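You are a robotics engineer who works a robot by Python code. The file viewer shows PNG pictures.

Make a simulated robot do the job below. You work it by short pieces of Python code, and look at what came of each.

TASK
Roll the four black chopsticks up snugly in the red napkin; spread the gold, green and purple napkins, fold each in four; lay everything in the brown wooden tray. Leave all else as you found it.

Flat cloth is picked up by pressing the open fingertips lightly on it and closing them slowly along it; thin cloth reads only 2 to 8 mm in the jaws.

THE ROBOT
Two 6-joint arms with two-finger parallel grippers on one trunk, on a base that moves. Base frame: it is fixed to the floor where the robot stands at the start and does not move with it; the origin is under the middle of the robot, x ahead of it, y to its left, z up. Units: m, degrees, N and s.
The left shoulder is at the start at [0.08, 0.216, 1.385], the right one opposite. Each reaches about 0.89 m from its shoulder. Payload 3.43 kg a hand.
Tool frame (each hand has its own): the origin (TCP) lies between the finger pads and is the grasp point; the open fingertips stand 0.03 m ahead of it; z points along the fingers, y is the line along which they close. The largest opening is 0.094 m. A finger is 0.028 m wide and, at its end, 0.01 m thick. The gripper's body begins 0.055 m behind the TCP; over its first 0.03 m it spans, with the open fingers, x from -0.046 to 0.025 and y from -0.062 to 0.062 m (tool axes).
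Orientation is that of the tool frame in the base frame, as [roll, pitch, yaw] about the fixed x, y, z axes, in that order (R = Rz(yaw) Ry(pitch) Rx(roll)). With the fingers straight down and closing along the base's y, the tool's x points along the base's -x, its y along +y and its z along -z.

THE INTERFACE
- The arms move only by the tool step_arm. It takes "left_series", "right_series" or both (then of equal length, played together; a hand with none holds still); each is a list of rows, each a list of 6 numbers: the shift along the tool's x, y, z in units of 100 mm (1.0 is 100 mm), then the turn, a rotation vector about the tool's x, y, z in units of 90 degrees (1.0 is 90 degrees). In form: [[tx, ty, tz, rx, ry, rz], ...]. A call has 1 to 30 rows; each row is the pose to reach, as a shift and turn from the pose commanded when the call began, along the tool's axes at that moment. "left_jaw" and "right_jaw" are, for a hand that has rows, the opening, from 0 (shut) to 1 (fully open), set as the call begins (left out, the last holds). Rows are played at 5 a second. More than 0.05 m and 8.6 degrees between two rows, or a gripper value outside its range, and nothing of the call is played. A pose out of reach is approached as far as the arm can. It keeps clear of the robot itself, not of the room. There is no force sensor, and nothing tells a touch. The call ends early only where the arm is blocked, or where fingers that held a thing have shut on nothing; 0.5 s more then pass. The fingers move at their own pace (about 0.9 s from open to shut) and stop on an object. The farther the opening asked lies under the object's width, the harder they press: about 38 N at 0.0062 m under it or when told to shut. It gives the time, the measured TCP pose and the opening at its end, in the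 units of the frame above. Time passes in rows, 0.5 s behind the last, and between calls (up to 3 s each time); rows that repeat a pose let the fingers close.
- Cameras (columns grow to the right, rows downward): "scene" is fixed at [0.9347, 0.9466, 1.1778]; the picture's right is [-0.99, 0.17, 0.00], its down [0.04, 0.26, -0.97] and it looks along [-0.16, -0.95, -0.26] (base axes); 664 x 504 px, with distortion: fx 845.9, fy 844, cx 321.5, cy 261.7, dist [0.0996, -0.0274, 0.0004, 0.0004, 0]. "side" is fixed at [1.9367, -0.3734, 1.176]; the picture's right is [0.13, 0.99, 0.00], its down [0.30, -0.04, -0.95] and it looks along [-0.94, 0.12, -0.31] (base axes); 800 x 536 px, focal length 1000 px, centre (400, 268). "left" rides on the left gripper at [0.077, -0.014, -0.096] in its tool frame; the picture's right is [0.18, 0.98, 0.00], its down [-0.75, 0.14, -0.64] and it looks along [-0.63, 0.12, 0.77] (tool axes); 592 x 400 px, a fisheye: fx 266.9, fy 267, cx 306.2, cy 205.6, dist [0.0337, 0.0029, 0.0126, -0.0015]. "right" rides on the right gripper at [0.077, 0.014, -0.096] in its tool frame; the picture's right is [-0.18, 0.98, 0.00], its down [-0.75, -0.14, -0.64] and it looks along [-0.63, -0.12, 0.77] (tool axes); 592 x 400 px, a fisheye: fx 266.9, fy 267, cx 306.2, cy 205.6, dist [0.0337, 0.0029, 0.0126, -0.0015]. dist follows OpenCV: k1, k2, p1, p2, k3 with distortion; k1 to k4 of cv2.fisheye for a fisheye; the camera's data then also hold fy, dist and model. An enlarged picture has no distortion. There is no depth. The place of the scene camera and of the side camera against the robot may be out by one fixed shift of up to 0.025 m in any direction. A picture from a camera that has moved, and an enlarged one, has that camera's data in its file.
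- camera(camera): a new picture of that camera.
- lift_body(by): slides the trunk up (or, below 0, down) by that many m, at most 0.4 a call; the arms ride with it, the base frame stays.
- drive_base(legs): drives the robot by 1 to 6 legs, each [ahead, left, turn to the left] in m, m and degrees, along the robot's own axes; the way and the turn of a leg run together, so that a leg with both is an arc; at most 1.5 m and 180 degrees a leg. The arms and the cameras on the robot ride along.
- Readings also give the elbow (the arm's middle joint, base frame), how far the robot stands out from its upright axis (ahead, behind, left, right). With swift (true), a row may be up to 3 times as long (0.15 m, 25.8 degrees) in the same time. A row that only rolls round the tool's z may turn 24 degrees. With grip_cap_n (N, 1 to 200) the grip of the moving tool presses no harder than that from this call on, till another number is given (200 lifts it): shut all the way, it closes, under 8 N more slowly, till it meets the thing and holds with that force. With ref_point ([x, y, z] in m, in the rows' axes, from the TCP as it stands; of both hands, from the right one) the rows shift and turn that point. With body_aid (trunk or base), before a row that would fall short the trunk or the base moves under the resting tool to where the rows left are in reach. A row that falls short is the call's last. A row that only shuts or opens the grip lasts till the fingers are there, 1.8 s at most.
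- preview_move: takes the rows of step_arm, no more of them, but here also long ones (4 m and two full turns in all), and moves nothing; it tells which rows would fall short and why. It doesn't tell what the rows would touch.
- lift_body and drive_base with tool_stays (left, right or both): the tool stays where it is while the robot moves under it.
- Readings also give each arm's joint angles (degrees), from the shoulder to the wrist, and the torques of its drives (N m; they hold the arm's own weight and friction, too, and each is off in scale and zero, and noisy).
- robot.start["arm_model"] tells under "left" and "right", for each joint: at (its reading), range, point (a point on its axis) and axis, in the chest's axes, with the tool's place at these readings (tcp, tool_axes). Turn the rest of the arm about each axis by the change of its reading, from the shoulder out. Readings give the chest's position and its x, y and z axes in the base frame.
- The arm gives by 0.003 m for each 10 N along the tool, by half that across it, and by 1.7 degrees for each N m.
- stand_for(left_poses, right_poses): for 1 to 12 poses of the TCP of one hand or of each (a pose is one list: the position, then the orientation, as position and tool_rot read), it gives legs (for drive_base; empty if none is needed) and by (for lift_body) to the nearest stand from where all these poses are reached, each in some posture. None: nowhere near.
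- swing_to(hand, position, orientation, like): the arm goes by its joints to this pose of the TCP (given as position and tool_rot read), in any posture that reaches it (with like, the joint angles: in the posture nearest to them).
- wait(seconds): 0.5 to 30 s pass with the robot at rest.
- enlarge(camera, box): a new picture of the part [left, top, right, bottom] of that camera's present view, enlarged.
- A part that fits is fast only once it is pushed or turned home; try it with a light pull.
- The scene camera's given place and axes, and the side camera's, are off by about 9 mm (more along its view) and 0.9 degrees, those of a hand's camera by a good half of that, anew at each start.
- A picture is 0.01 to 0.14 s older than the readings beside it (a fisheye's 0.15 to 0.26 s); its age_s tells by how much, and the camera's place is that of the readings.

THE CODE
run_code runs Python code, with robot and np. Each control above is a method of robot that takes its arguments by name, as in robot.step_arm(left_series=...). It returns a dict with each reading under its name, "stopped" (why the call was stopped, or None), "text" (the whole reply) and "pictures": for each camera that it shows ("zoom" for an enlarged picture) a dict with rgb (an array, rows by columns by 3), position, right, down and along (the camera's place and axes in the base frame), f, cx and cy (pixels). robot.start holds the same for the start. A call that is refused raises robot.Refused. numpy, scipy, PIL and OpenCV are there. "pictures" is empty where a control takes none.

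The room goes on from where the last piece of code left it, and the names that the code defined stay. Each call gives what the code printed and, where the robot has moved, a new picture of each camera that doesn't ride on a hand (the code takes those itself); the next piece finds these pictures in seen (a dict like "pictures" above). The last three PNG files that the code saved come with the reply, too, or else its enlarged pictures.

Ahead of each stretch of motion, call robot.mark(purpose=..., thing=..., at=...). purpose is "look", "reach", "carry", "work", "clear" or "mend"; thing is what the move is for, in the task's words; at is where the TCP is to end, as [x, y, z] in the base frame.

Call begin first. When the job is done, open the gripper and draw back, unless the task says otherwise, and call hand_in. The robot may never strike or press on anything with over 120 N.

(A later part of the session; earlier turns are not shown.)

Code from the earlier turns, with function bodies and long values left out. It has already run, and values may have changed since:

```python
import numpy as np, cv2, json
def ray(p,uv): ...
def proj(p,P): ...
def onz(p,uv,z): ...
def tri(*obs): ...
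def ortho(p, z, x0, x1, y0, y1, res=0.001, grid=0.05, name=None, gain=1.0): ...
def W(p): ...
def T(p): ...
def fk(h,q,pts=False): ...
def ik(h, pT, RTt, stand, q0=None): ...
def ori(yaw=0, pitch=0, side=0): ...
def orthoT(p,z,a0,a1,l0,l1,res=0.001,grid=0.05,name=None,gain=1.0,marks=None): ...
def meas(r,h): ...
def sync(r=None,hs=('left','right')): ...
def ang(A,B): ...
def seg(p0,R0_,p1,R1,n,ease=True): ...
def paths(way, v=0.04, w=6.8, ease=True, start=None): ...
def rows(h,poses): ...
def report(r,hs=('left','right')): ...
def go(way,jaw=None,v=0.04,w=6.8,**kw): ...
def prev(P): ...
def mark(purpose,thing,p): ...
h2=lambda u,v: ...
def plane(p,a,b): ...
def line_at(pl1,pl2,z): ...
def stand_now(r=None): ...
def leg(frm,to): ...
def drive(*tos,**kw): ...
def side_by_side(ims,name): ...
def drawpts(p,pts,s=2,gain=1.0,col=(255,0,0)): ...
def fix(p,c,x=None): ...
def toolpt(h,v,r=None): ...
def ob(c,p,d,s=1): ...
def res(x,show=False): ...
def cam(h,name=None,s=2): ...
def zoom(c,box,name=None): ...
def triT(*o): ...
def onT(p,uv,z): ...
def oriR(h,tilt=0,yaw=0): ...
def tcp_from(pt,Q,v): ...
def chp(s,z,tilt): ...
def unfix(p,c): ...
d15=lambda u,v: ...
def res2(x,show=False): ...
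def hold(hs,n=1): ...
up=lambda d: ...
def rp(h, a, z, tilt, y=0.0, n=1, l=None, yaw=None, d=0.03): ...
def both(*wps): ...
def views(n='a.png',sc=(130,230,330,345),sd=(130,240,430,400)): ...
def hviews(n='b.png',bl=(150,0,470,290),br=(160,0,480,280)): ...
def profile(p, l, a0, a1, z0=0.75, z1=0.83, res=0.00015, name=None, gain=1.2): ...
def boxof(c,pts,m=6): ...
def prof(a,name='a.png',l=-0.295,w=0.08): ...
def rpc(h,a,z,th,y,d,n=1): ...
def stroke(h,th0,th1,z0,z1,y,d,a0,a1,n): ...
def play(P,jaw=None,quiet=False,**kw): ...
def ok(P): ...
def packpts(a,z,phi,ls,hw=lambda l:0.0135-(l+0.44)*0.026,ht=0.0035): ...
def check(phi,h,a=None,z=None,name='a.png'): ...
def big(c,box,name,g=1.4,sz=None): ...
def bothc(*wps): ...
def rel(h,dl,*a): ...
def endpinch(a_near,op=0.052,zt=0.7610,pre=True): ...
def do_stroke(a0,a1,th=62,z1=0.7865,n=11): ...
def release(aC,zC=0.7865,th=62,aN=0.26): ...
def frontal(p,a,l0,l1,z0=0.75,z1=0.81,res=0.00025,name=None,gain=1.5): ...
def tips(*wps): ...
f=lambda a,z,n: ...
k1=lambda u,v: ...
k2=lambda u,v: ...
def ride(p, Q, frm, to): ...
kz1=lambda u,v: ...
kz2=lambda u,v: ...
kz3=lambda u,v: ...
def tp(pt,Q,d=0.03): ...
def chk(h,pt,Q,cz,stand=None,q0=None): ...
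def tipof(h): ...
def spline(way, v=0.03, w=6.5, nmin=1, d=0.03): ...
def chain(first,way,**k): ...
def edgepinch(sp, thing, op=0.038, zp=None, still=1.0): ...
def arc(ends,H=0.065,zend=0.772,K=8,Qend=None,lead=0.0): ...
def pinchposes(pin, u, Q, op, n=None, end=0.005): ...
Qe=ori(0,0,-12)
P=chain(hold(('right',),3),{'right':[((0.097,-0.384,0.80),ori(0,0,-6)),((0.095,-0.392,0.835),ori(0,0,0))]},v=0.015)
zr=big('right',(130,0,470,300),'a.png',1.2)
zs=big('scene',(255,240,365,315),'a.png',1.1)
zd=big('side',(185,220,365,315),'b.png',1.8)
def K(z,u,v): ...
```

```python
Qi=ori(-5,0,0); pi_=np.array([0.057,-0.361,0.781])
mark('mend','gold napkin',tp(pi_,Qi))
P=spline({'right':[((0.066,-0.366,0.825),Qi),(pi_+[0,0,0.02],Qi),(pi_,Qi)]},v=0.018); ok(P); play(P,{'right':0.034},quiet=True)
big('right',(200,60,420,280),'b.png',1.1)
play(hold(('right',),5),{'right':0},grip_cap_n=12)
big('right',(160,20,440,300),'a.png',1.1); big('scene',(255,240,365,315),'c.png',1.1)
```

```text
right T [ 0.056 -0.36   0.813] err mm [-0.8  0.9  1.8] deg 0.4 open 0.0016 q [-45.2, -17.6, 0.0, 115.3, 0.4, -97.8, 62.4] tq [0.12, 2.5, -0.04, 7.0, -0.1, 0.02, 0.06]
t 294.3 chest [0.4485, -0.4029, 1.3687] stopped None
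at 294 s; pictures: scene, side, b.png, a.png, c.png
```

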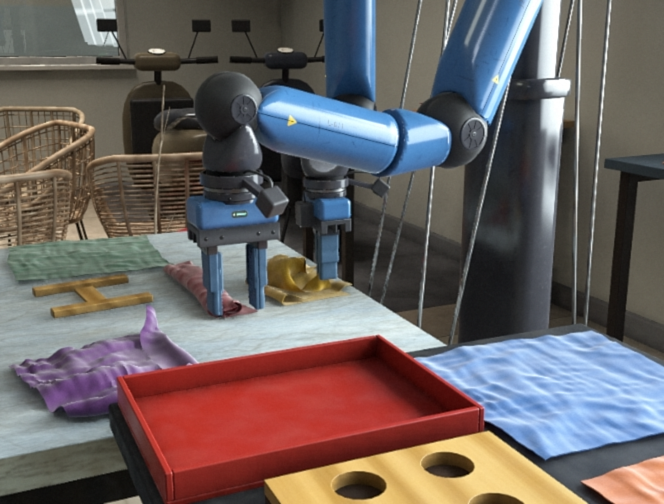

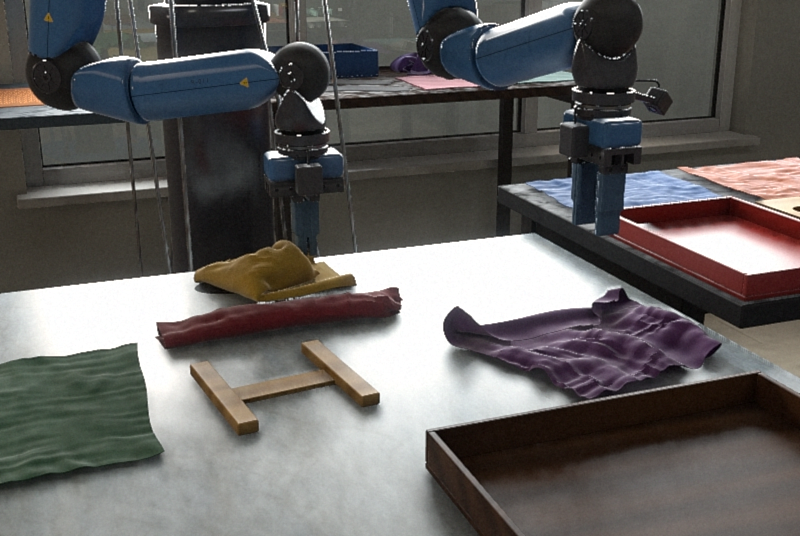

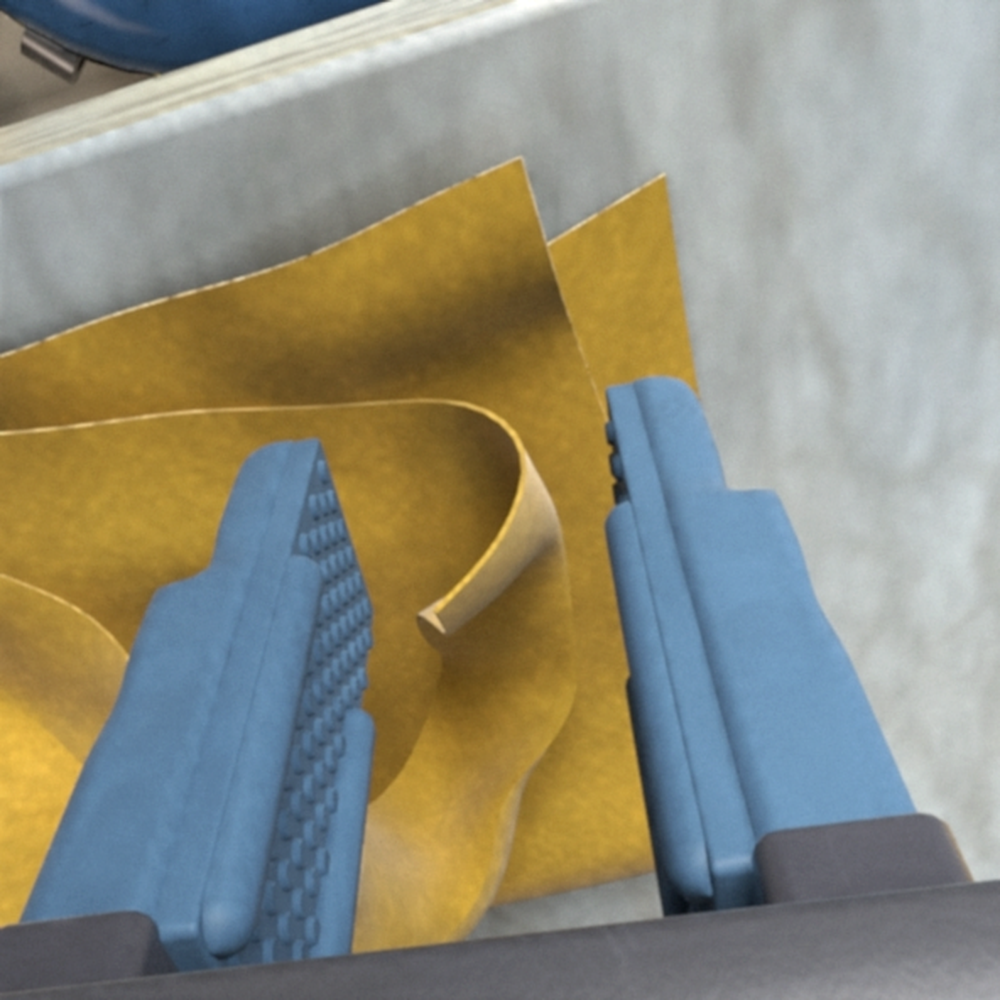

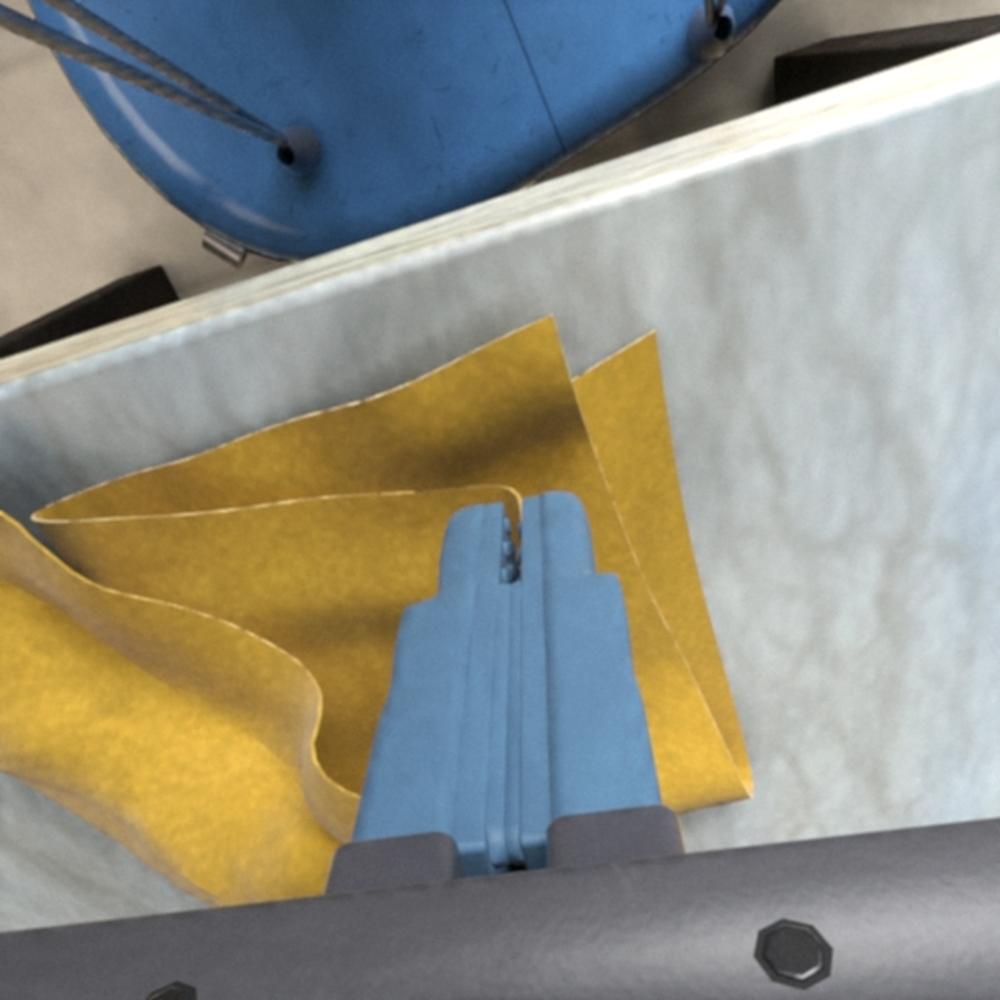

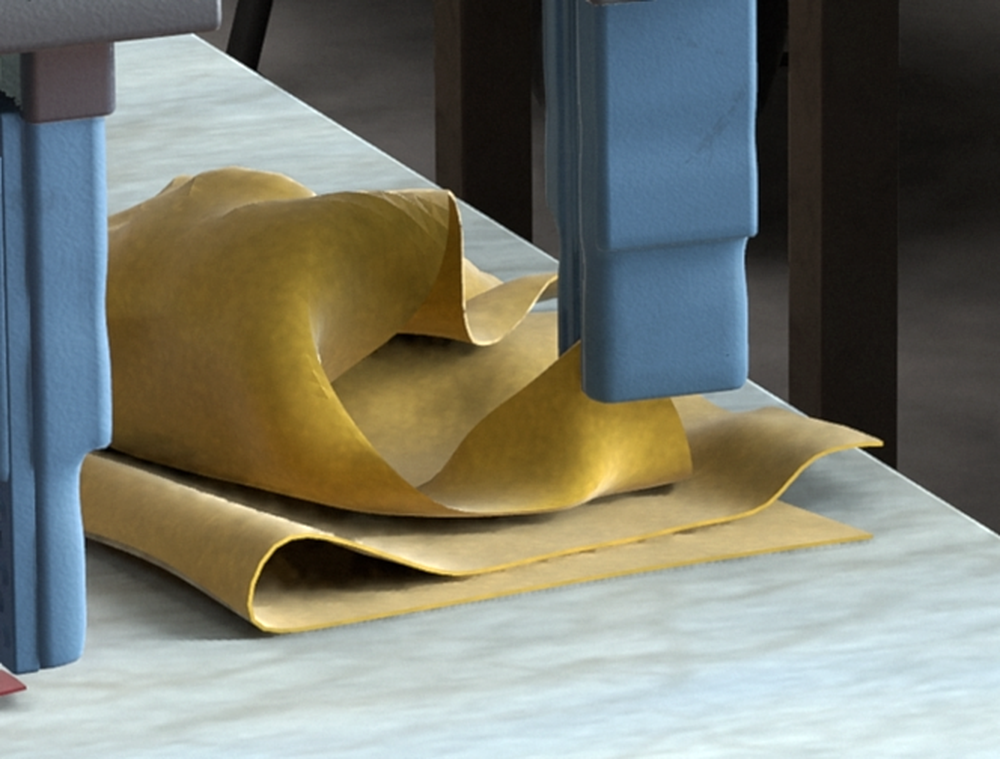

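```python
Qf=ori(8,0,-14)
P=spline({'right':[((0.048,-0.350,0.780),ori(0,0,-8)),((0.038,-0.346,0.7715),Qf)]},v=0.008); ok(P); play(P,quiet=True)
big('scene',(255,240,365,315),'b.png',1.1)
Qo=oriR('right',0,-5)
P=chain(hold(('right',),2),{'right':[((0.034,-0.334,0.7705),Qf),((0.030,-0.322,0.772),Qf),((0.03,-0.325,0.80),ori(15,0,-6)),((0.028,-0.39,0.832),ori(50)),((0.024,-0.465,0.815),Qo)]},v=0.02); print(len(P['right'])); ok(P); play(P,{'right':0.014})
zr=big('right',(150,0,470,300),'a.png',1.2); zs=big('scene',(255,240,365,315),'c.png',1.1)
```

```text
20
right T [ 0.023 -0.464  0.847] err mm [-1.4  0.7  1.8] deg 0.5 open 0.0136 q [-33.7, -35.0, 0.0, 131.9, 0.5, -97.0, -38.9] tq [0.12, -3.4, -0.01, 6.94, -0.2, 0.07, 0.1]
t 300.6 chest [0.4484, -0.403, 1.3687] stopped None
at 301 s; pictures: scene, side, b.png, a.png, c.png
```

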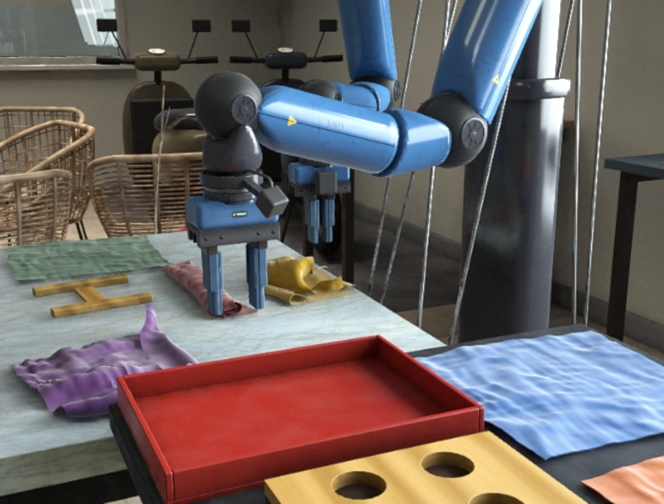

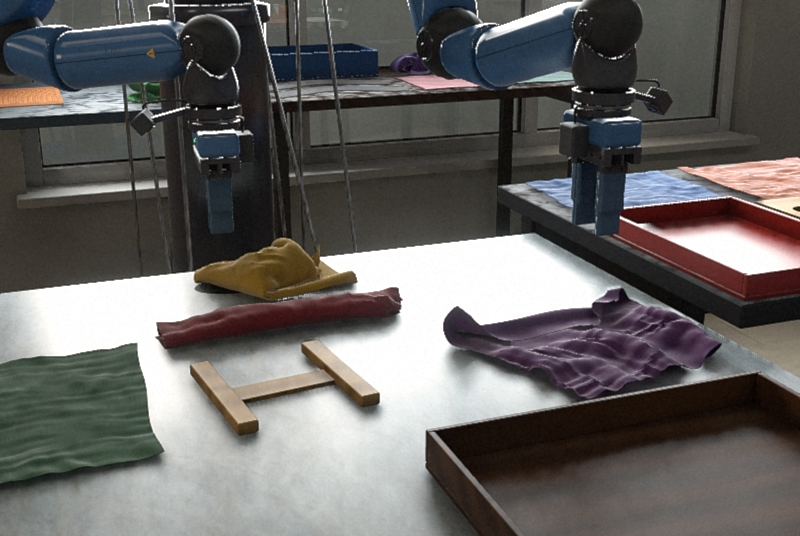

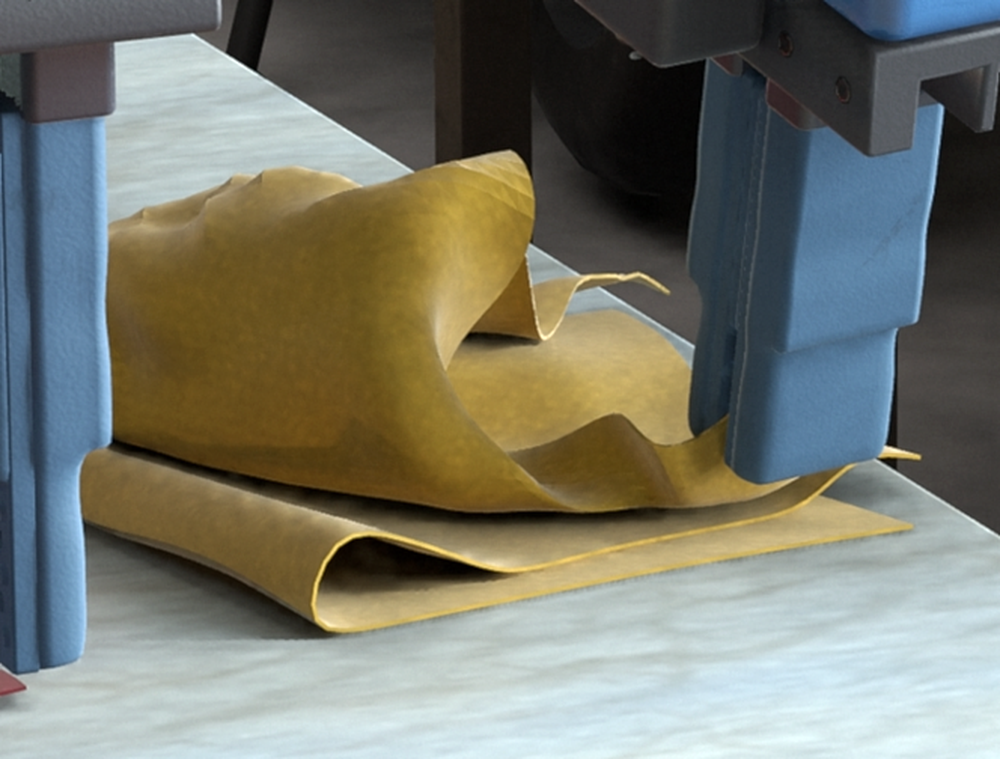

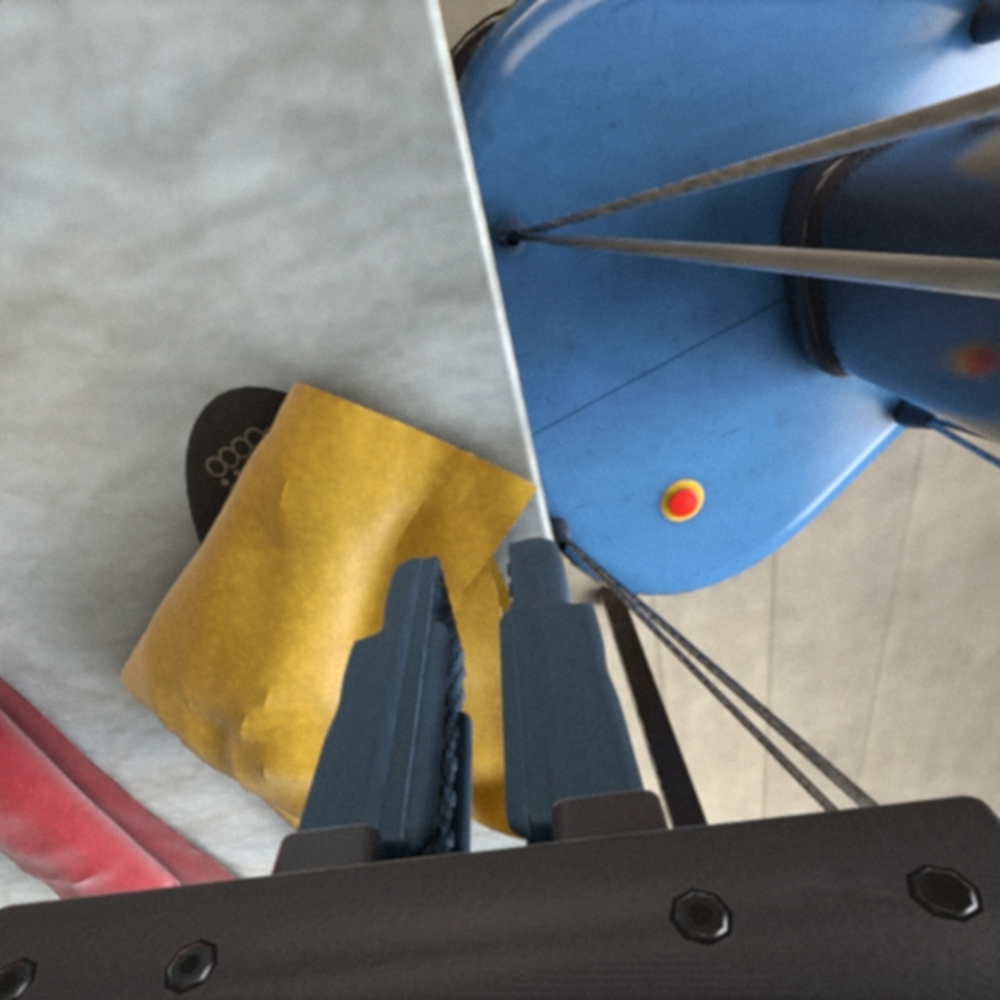

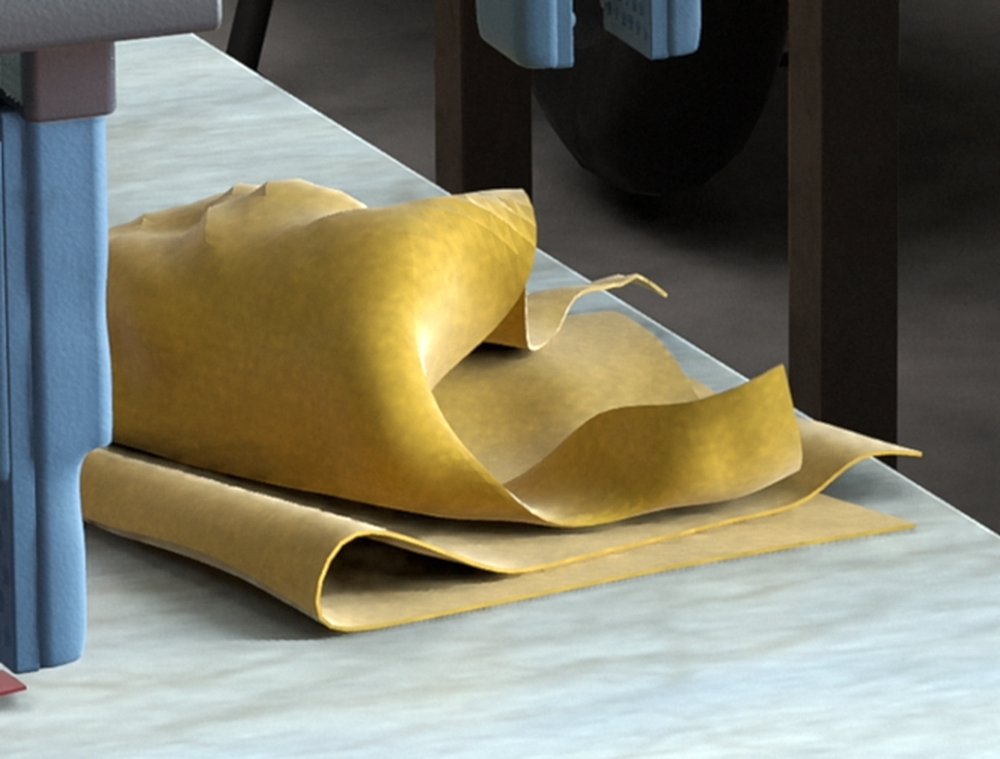

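```python
print('outer corner',triT(K(zr,535,485),K(zs,667,295)))
print('arch',triT(K(zr,490,555),K(zs,580,292)),'valley',triT(K(zr,455,610),K(zs,530,349)))
orthoT(zr,0.770,-0.03,0.19,-0.55,-0.30,res=0.0003,grid=0.01,name='a.png',gain=1.2)
```

```text
outer corner (array([ 0.004, -0.467,  0.764]), [0.0015, 0.0015])
arch (array([ 0.025, -0.454,  0.771]), [0.0017, 0.0017]) valley (array([ 0.042, -0.436,  0.767]), [0.0022, 0.0022])
at 301 s; pictures: a.png
```

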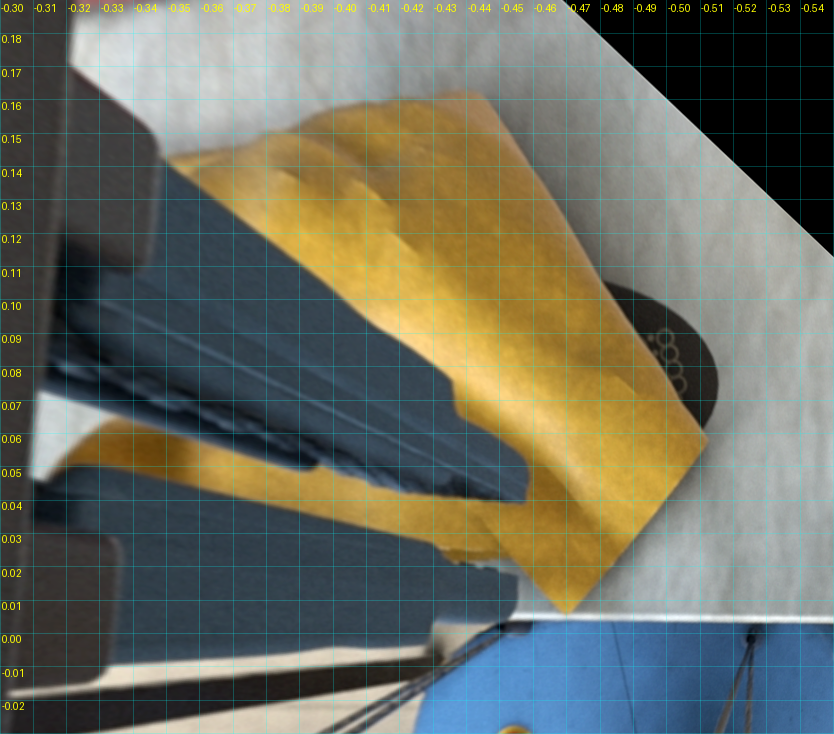

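```python
Qo=oriR('right',0,0); c=np.array([0.018,-0.470,0.7598])
mark('mend','gold napkin',tp(c,Qo))
P=paths({'right':[(tp(c+[0,0,0.028],Qo),Qo,3),(tp(c+[0,0,0.006],Qo),Qo,2),(tp(c,Qo),Qo,2)]}); ok(P); play(P,{'right':0.04})
big('right',(200,60,420,280),'b.png',1.2)
P=paths({'right':[(tp(c,Qo),Qo,1),(tp(c+[0.010,0,0],Qo),Qo,12),(tp(c+[0.010,0,0],Qo),Qo,2)]}); play(P,{'right':0},grip_cap_n=7.9)
zr=big('right',(200,60,420,280),'a.png',1.2); zs=big('scene',(255,240,365,315),'c.png',1.1)
```

```text
right T [ 0.017 -0.469  0.792] err mm [-1.3  1.2  2.2] deg 0.5 open 0.0396 q [-34.5, -35.4, 0.0, 122.2, 0.2, -86.8, -42.9] tq [0.04, -3.79, 0.15, 6.73, -0.21, 0.04, 0.09]
t 302.3 chest [0.4483, -0.403, 1.3688] stopped None
right T [ 0.026 -0.469  0.792] err mm [-2.1  0.6  2.1] deg 0.3 open 0.0 q [-31.8, -34.6, 0.0, 121.8, 0.1, -87.0, -46.1] tq [0.11, -3.24, 0.07, 6.84, -0.19, 0.08, 0.06]
t 307.9 chest [0.4483, -0.403, 1.3687] stopped None
at 308 s; pictures: scene, side, b.png, a.png, c.png
```

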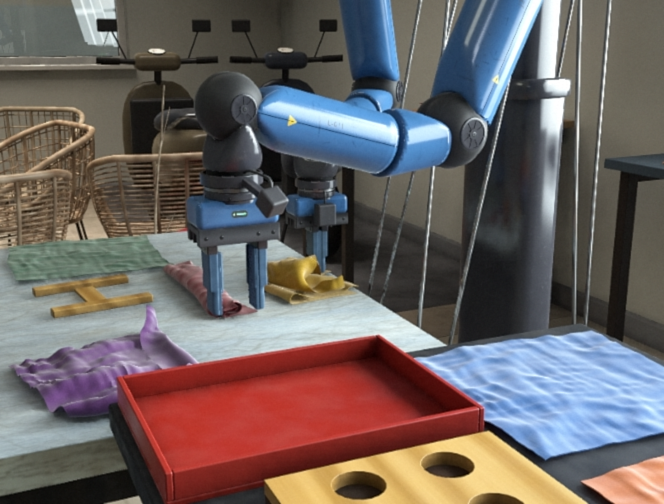

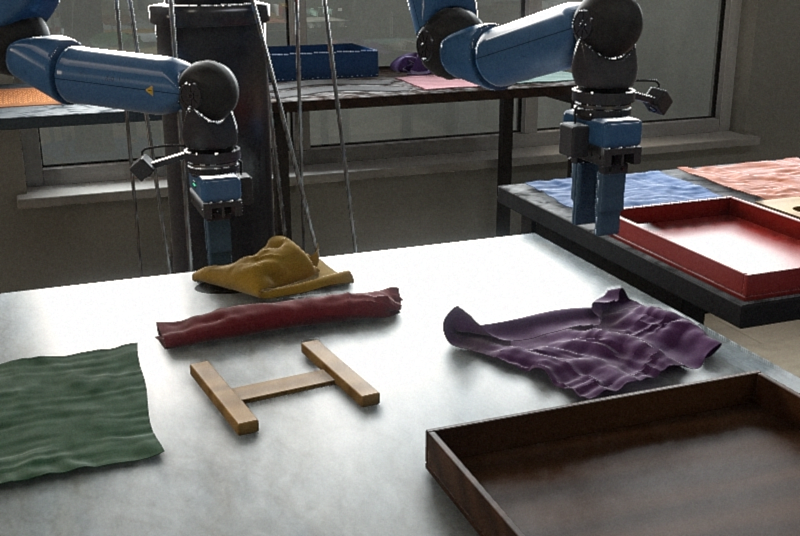

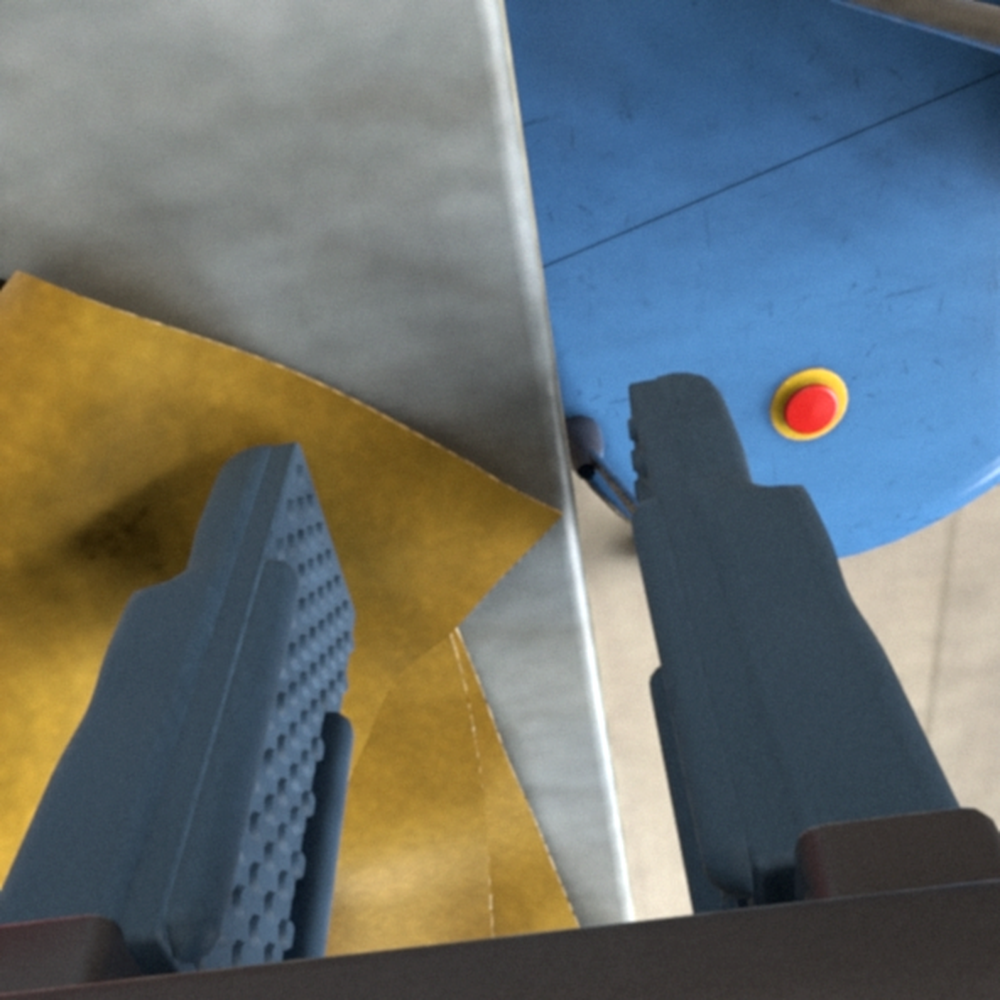

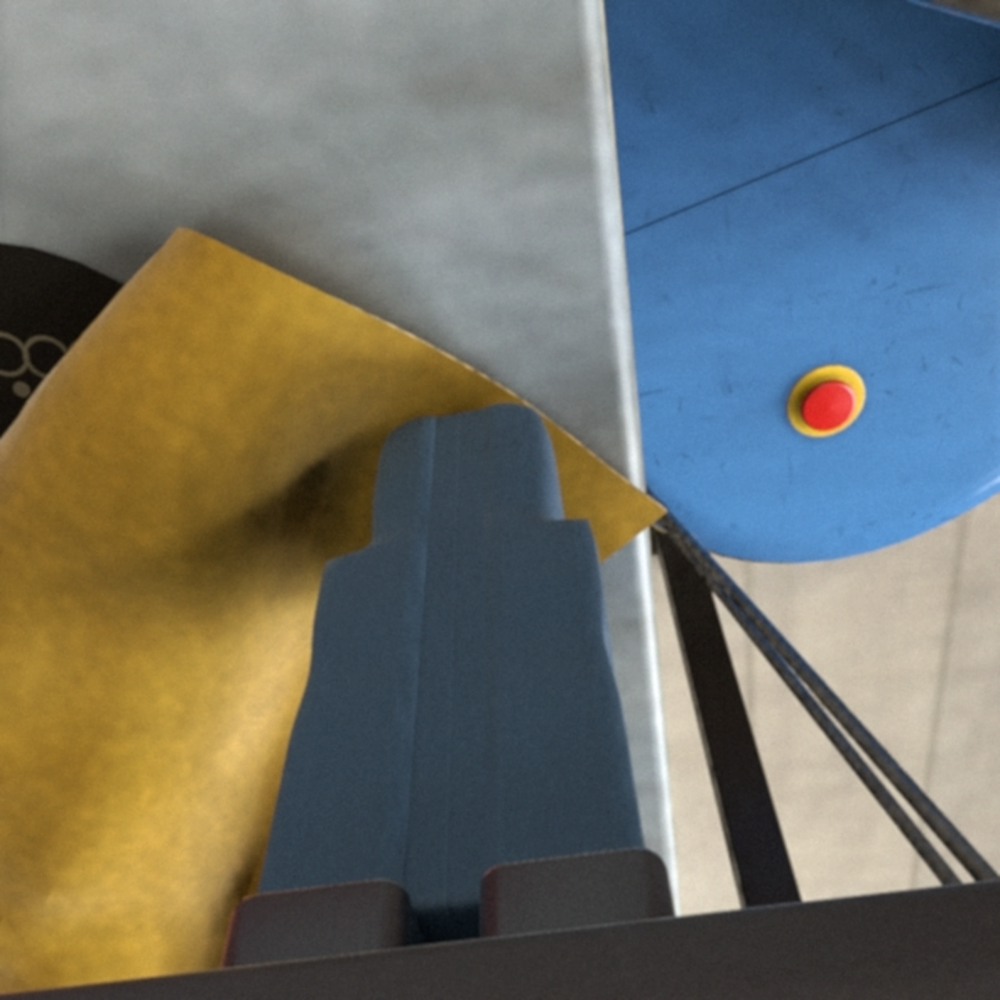

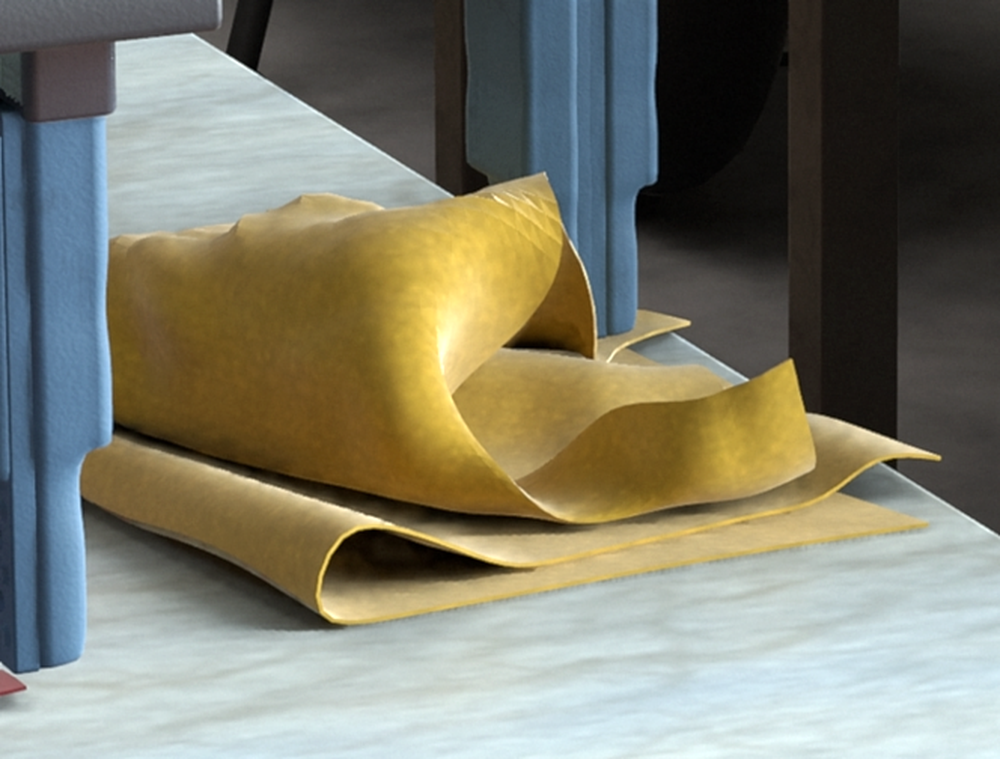

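```python
op=0.033; start,close=pinchposes((0.045,-0.475,0.7565),(1,0),Qo,op,end=0.003)
pt=start[0]+Qo[:,2]*0.03; t0=tipof('right')
mark('mend','gold napkin',start[0])
P=paths({'right':[(tp(t0+[0,0,0.010],Qo),Qo,1),(tp(pt+[0,0,0.016],Qo),Qo,2),(tp(pt+[0,0,0.006],Qo),Qo,1),(start[0],Qo,2)]}); ok(P); play(P,{'right':op})
big('right',(200,60,420,280),'b.png',1.2)
play({'right':close},{'right':0},grip_cap_n=7.9)
zr=big('right',(200,60,420,280),'a.png',1.2); zs=big('scene',(255,240,365,315),'c.png',1.1)
```

```text
right T [ 0.027 -0.474  0.791] err mm [-1.4  1.4  4.8] deg 0.2 open 0.0328 q [-30.5, -34.7, 0.0, 121.7, -0.1, -87.0, -47.3] tq [0.32, -3.54, -0.03, 3.8, -0.05, 0.36, 0.08]
t 309.3 chest [0.4479, -0.4032, 1.3689] stopped None
right T [ 0.042 -0.473  0.791] err mm [-1.8  1.6  4.8] deg 0.3 open 0.002 q [-26.3, -32.9, 0.0, 120.9, 0.2, -88.0, -51.3] tq [0.33, -2.73, 0.02, 4.37, -0.35, 0.39, 0.09]
t 314.3 chest [0.4476, -0.4031, 1.3687] stopped None
at 314 s; pictures: scene, side, b.png, a.png, c.png
```

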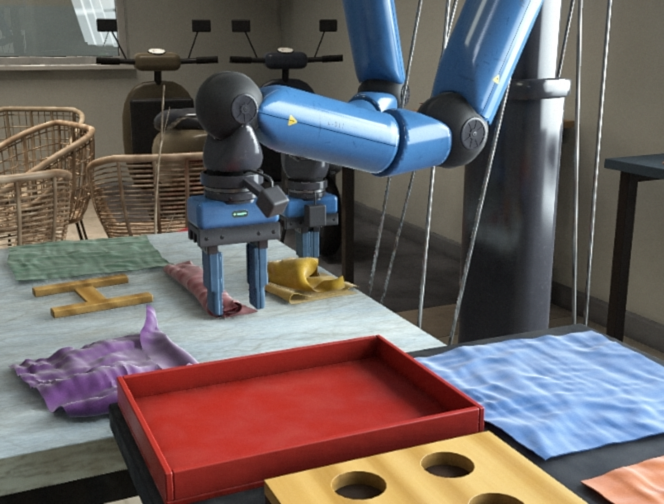

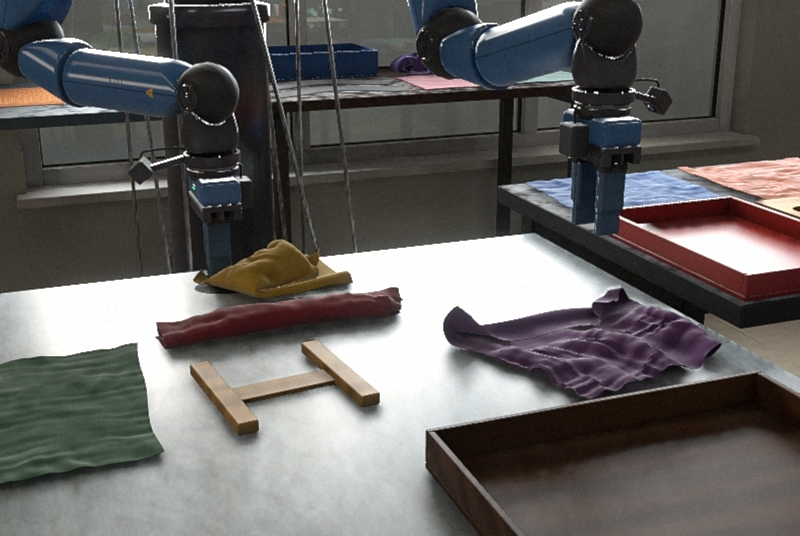

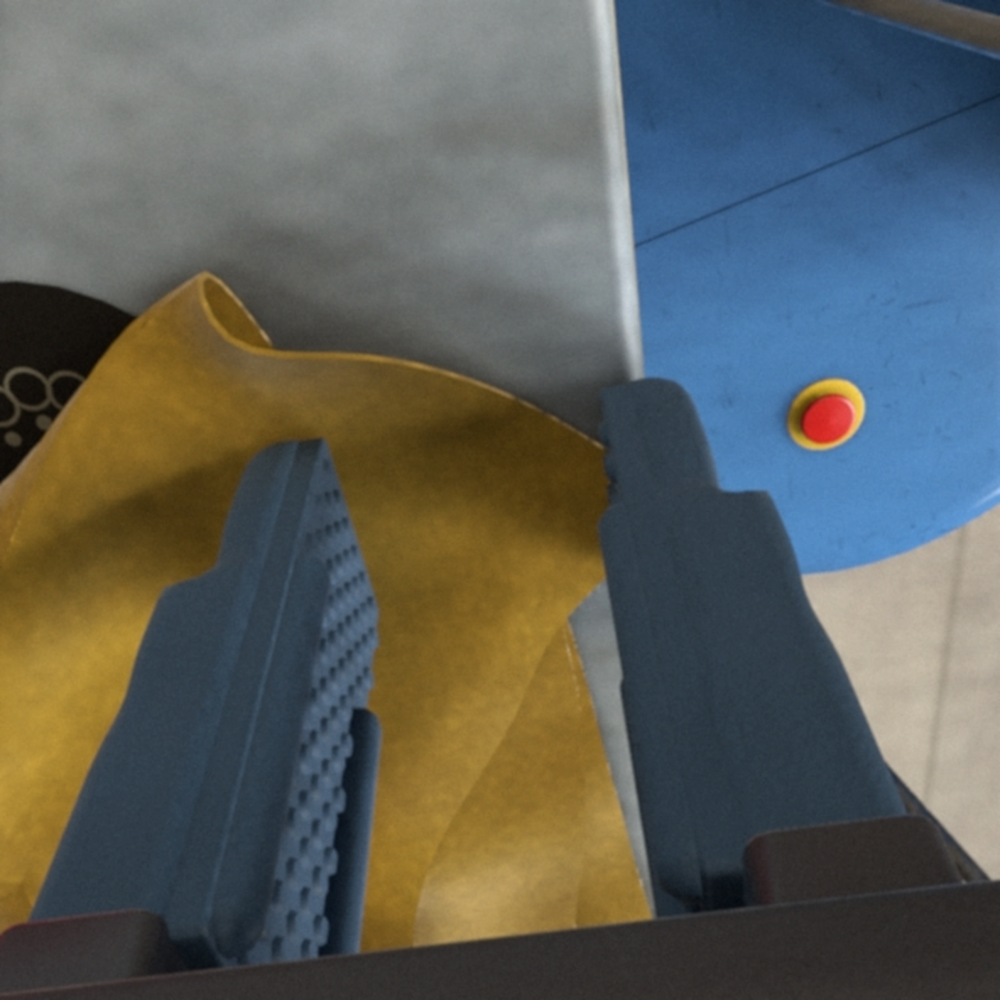

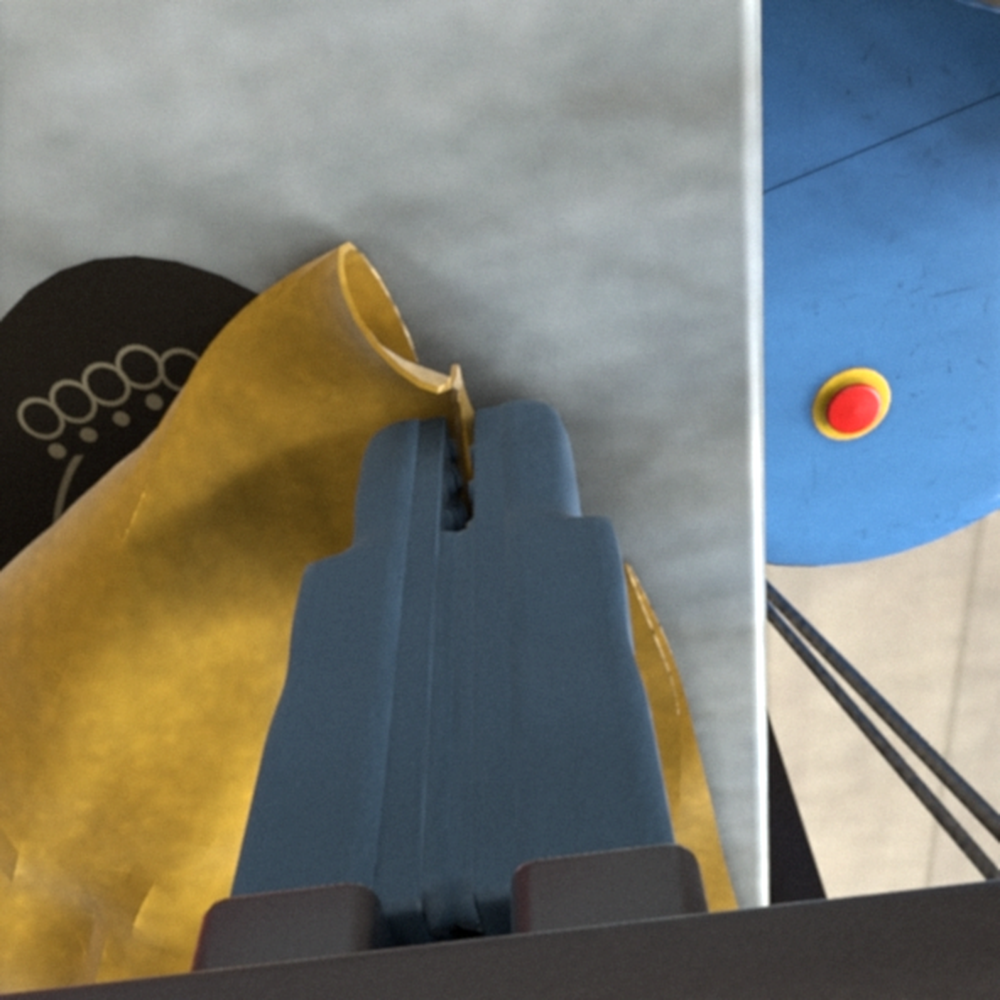

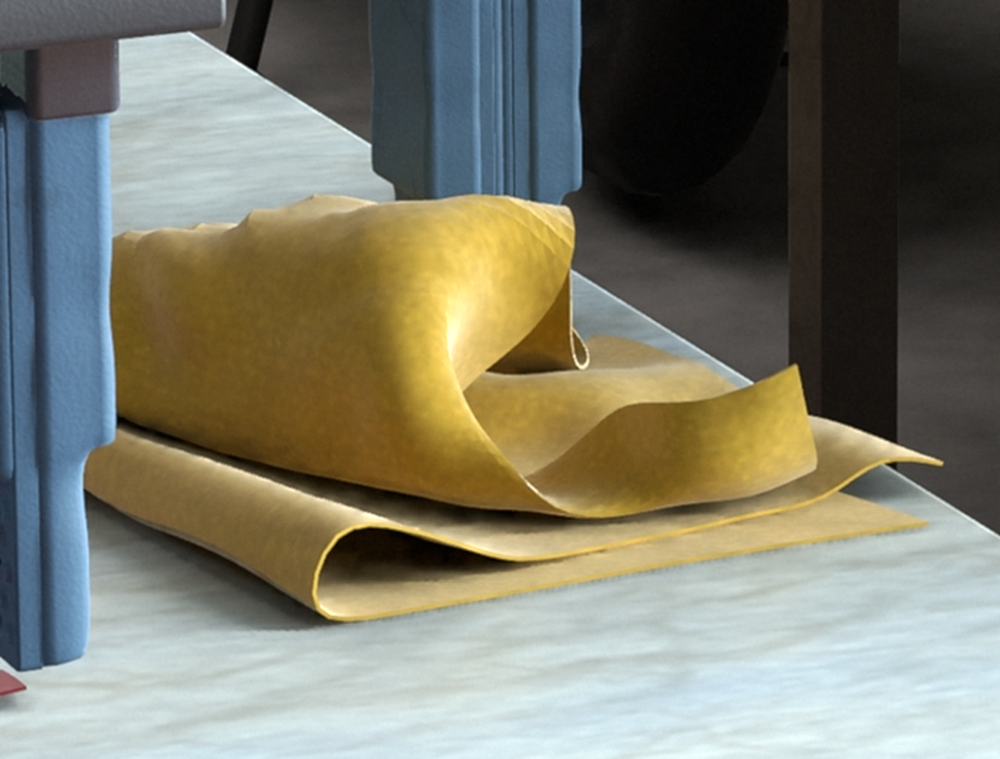

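```python
mark('work','gold napkin',(0.046,-0.365,0.80))
P=spline({'right':[((0.044,-0.468,0.778),oriR('right',0,-3)),((0.041,-0.43,0.797),oriR('right',0,-20)),((0.042,-0.39,0.797),oriR('right',0,-36)),((0.045,-0.366,0.780),oriR('right',0,-45))]},v=0.014); print(len(P['right'])); ok(P); play(P,{'right':0},grip_cap_n=15)
zr=big('right',(150,0,470,300),'a.png',1.2); zs=big('scene',(255,240,375,320),'c.png',1.1); zd=big('side',(185,220,365,315),'b.png',1.8)
```

```text
13
right T [ 0.044 -0.365  0.812] err mm [-0.9  1.1  1.9] deg 0.2 open 0.002 q [-47.3, -19.2, 0.0, 116.3, 0.1, -97.3, 14.4] tq [0.71, 1.52, 0.07, 7.2, -0.05, 0.09, 0.02]
t 317.5 chest [0.4484, -0.403, 1.3687] stopped None
at 318 s; pictures: scene, side, a.png, c.png, b.png
```

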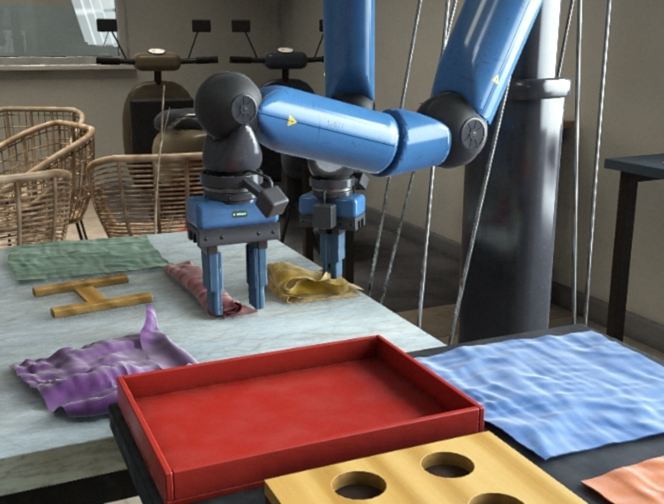

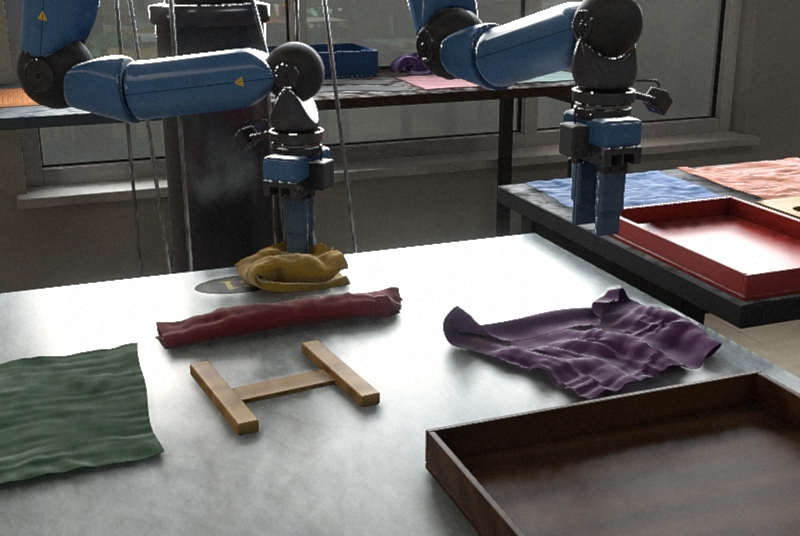

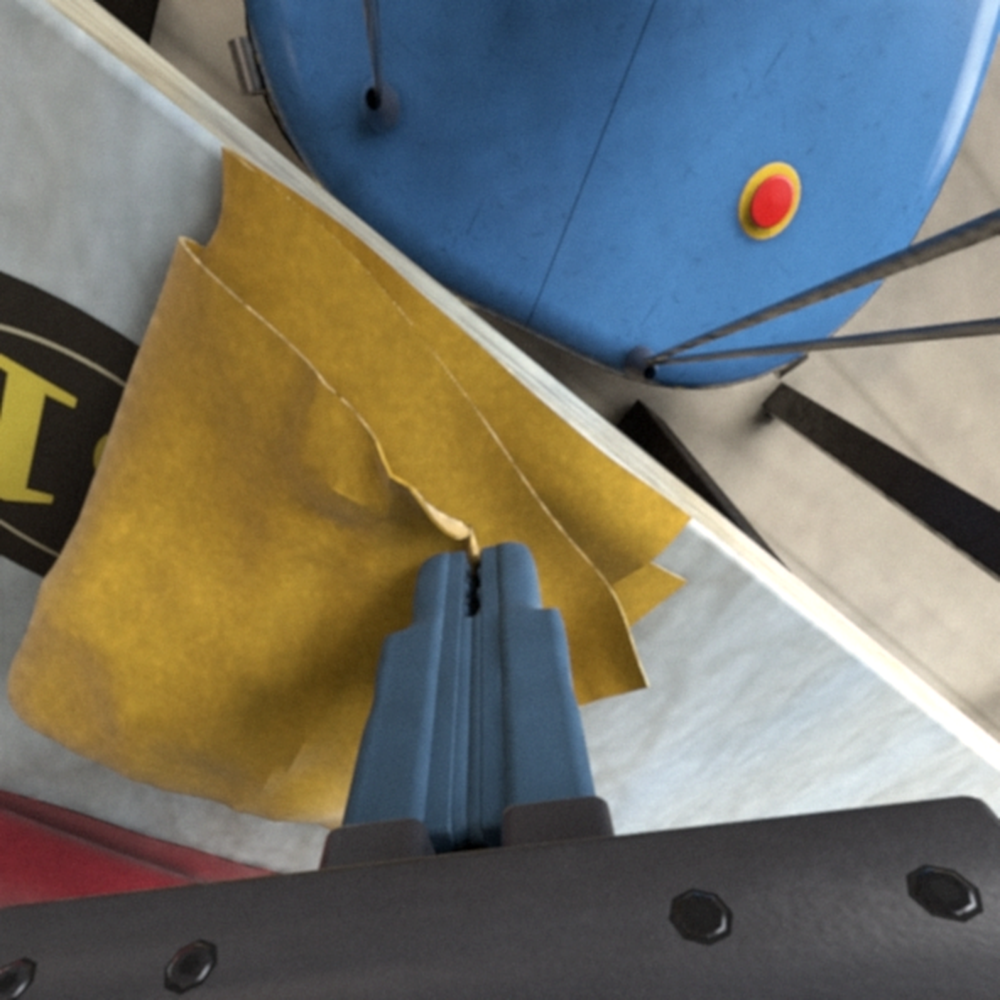

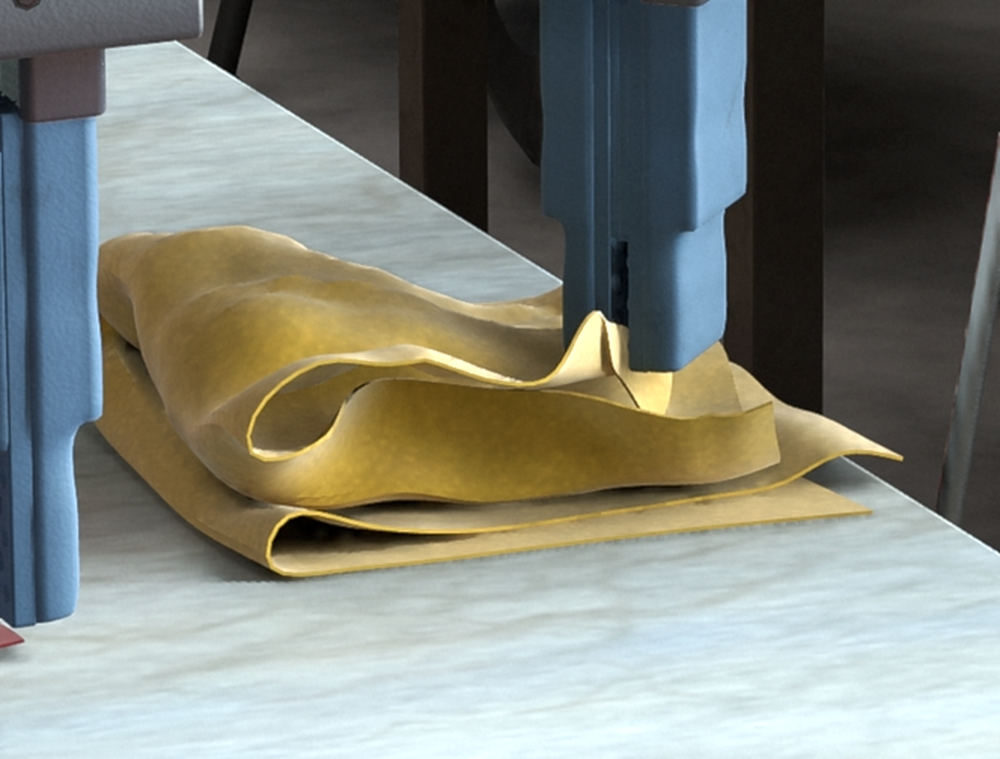

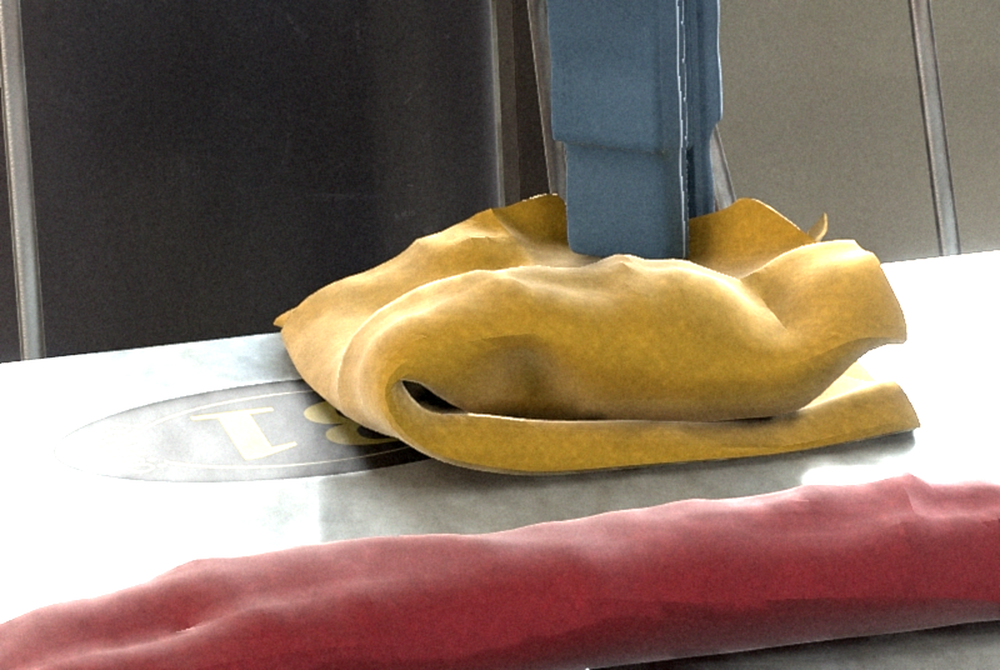

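```python
Qc=oriR('right',0,-45)
P=spline({'right':[((0.037,-0.360,0.769),Qc)]},v=0.006); play(P,quiet=True)
mark('clear','gold napkin',(0.06,-0.38,0.85))
P=chain(hold(('right',),2),{'right':[((0.030,-0.353,0.775),Qc),((0.03,-0.355,0.80),Qc),((0.07,-0.37,0.83),oriR('right',0,-70))]},v=0.016); ok(P); play(P,{'right':0.02})
zr=zoom('right',(130,0,490,300)); orthoT(zr,0.770,-0.03,0.19,-0.50,-0.28,res=0.0003,grid=0.02,name='a.png',gain=1.2); zs=big('scene',(255,240,375,320),'c.png',1.1); zd=big('side',(215,225,375,310),'b.png',1.8)
```

```text
right T [ 0.07  -0.369  0.861] err mm [-0.1  0.7  1.4] deg 0.4 open 0.02 q [-41.3, -16.9, 0.0, 123.5, 0.5, -106.5, 33.6] tq [-0.19, 3.07, 0.05, 6.93, -0.16, -0.01, 0.07]
t 321.6 chest [0.4485, -0.403, 1.3687] stopped None
at 322 s; pictures: scene, side, a.png, c.png, b.png
```

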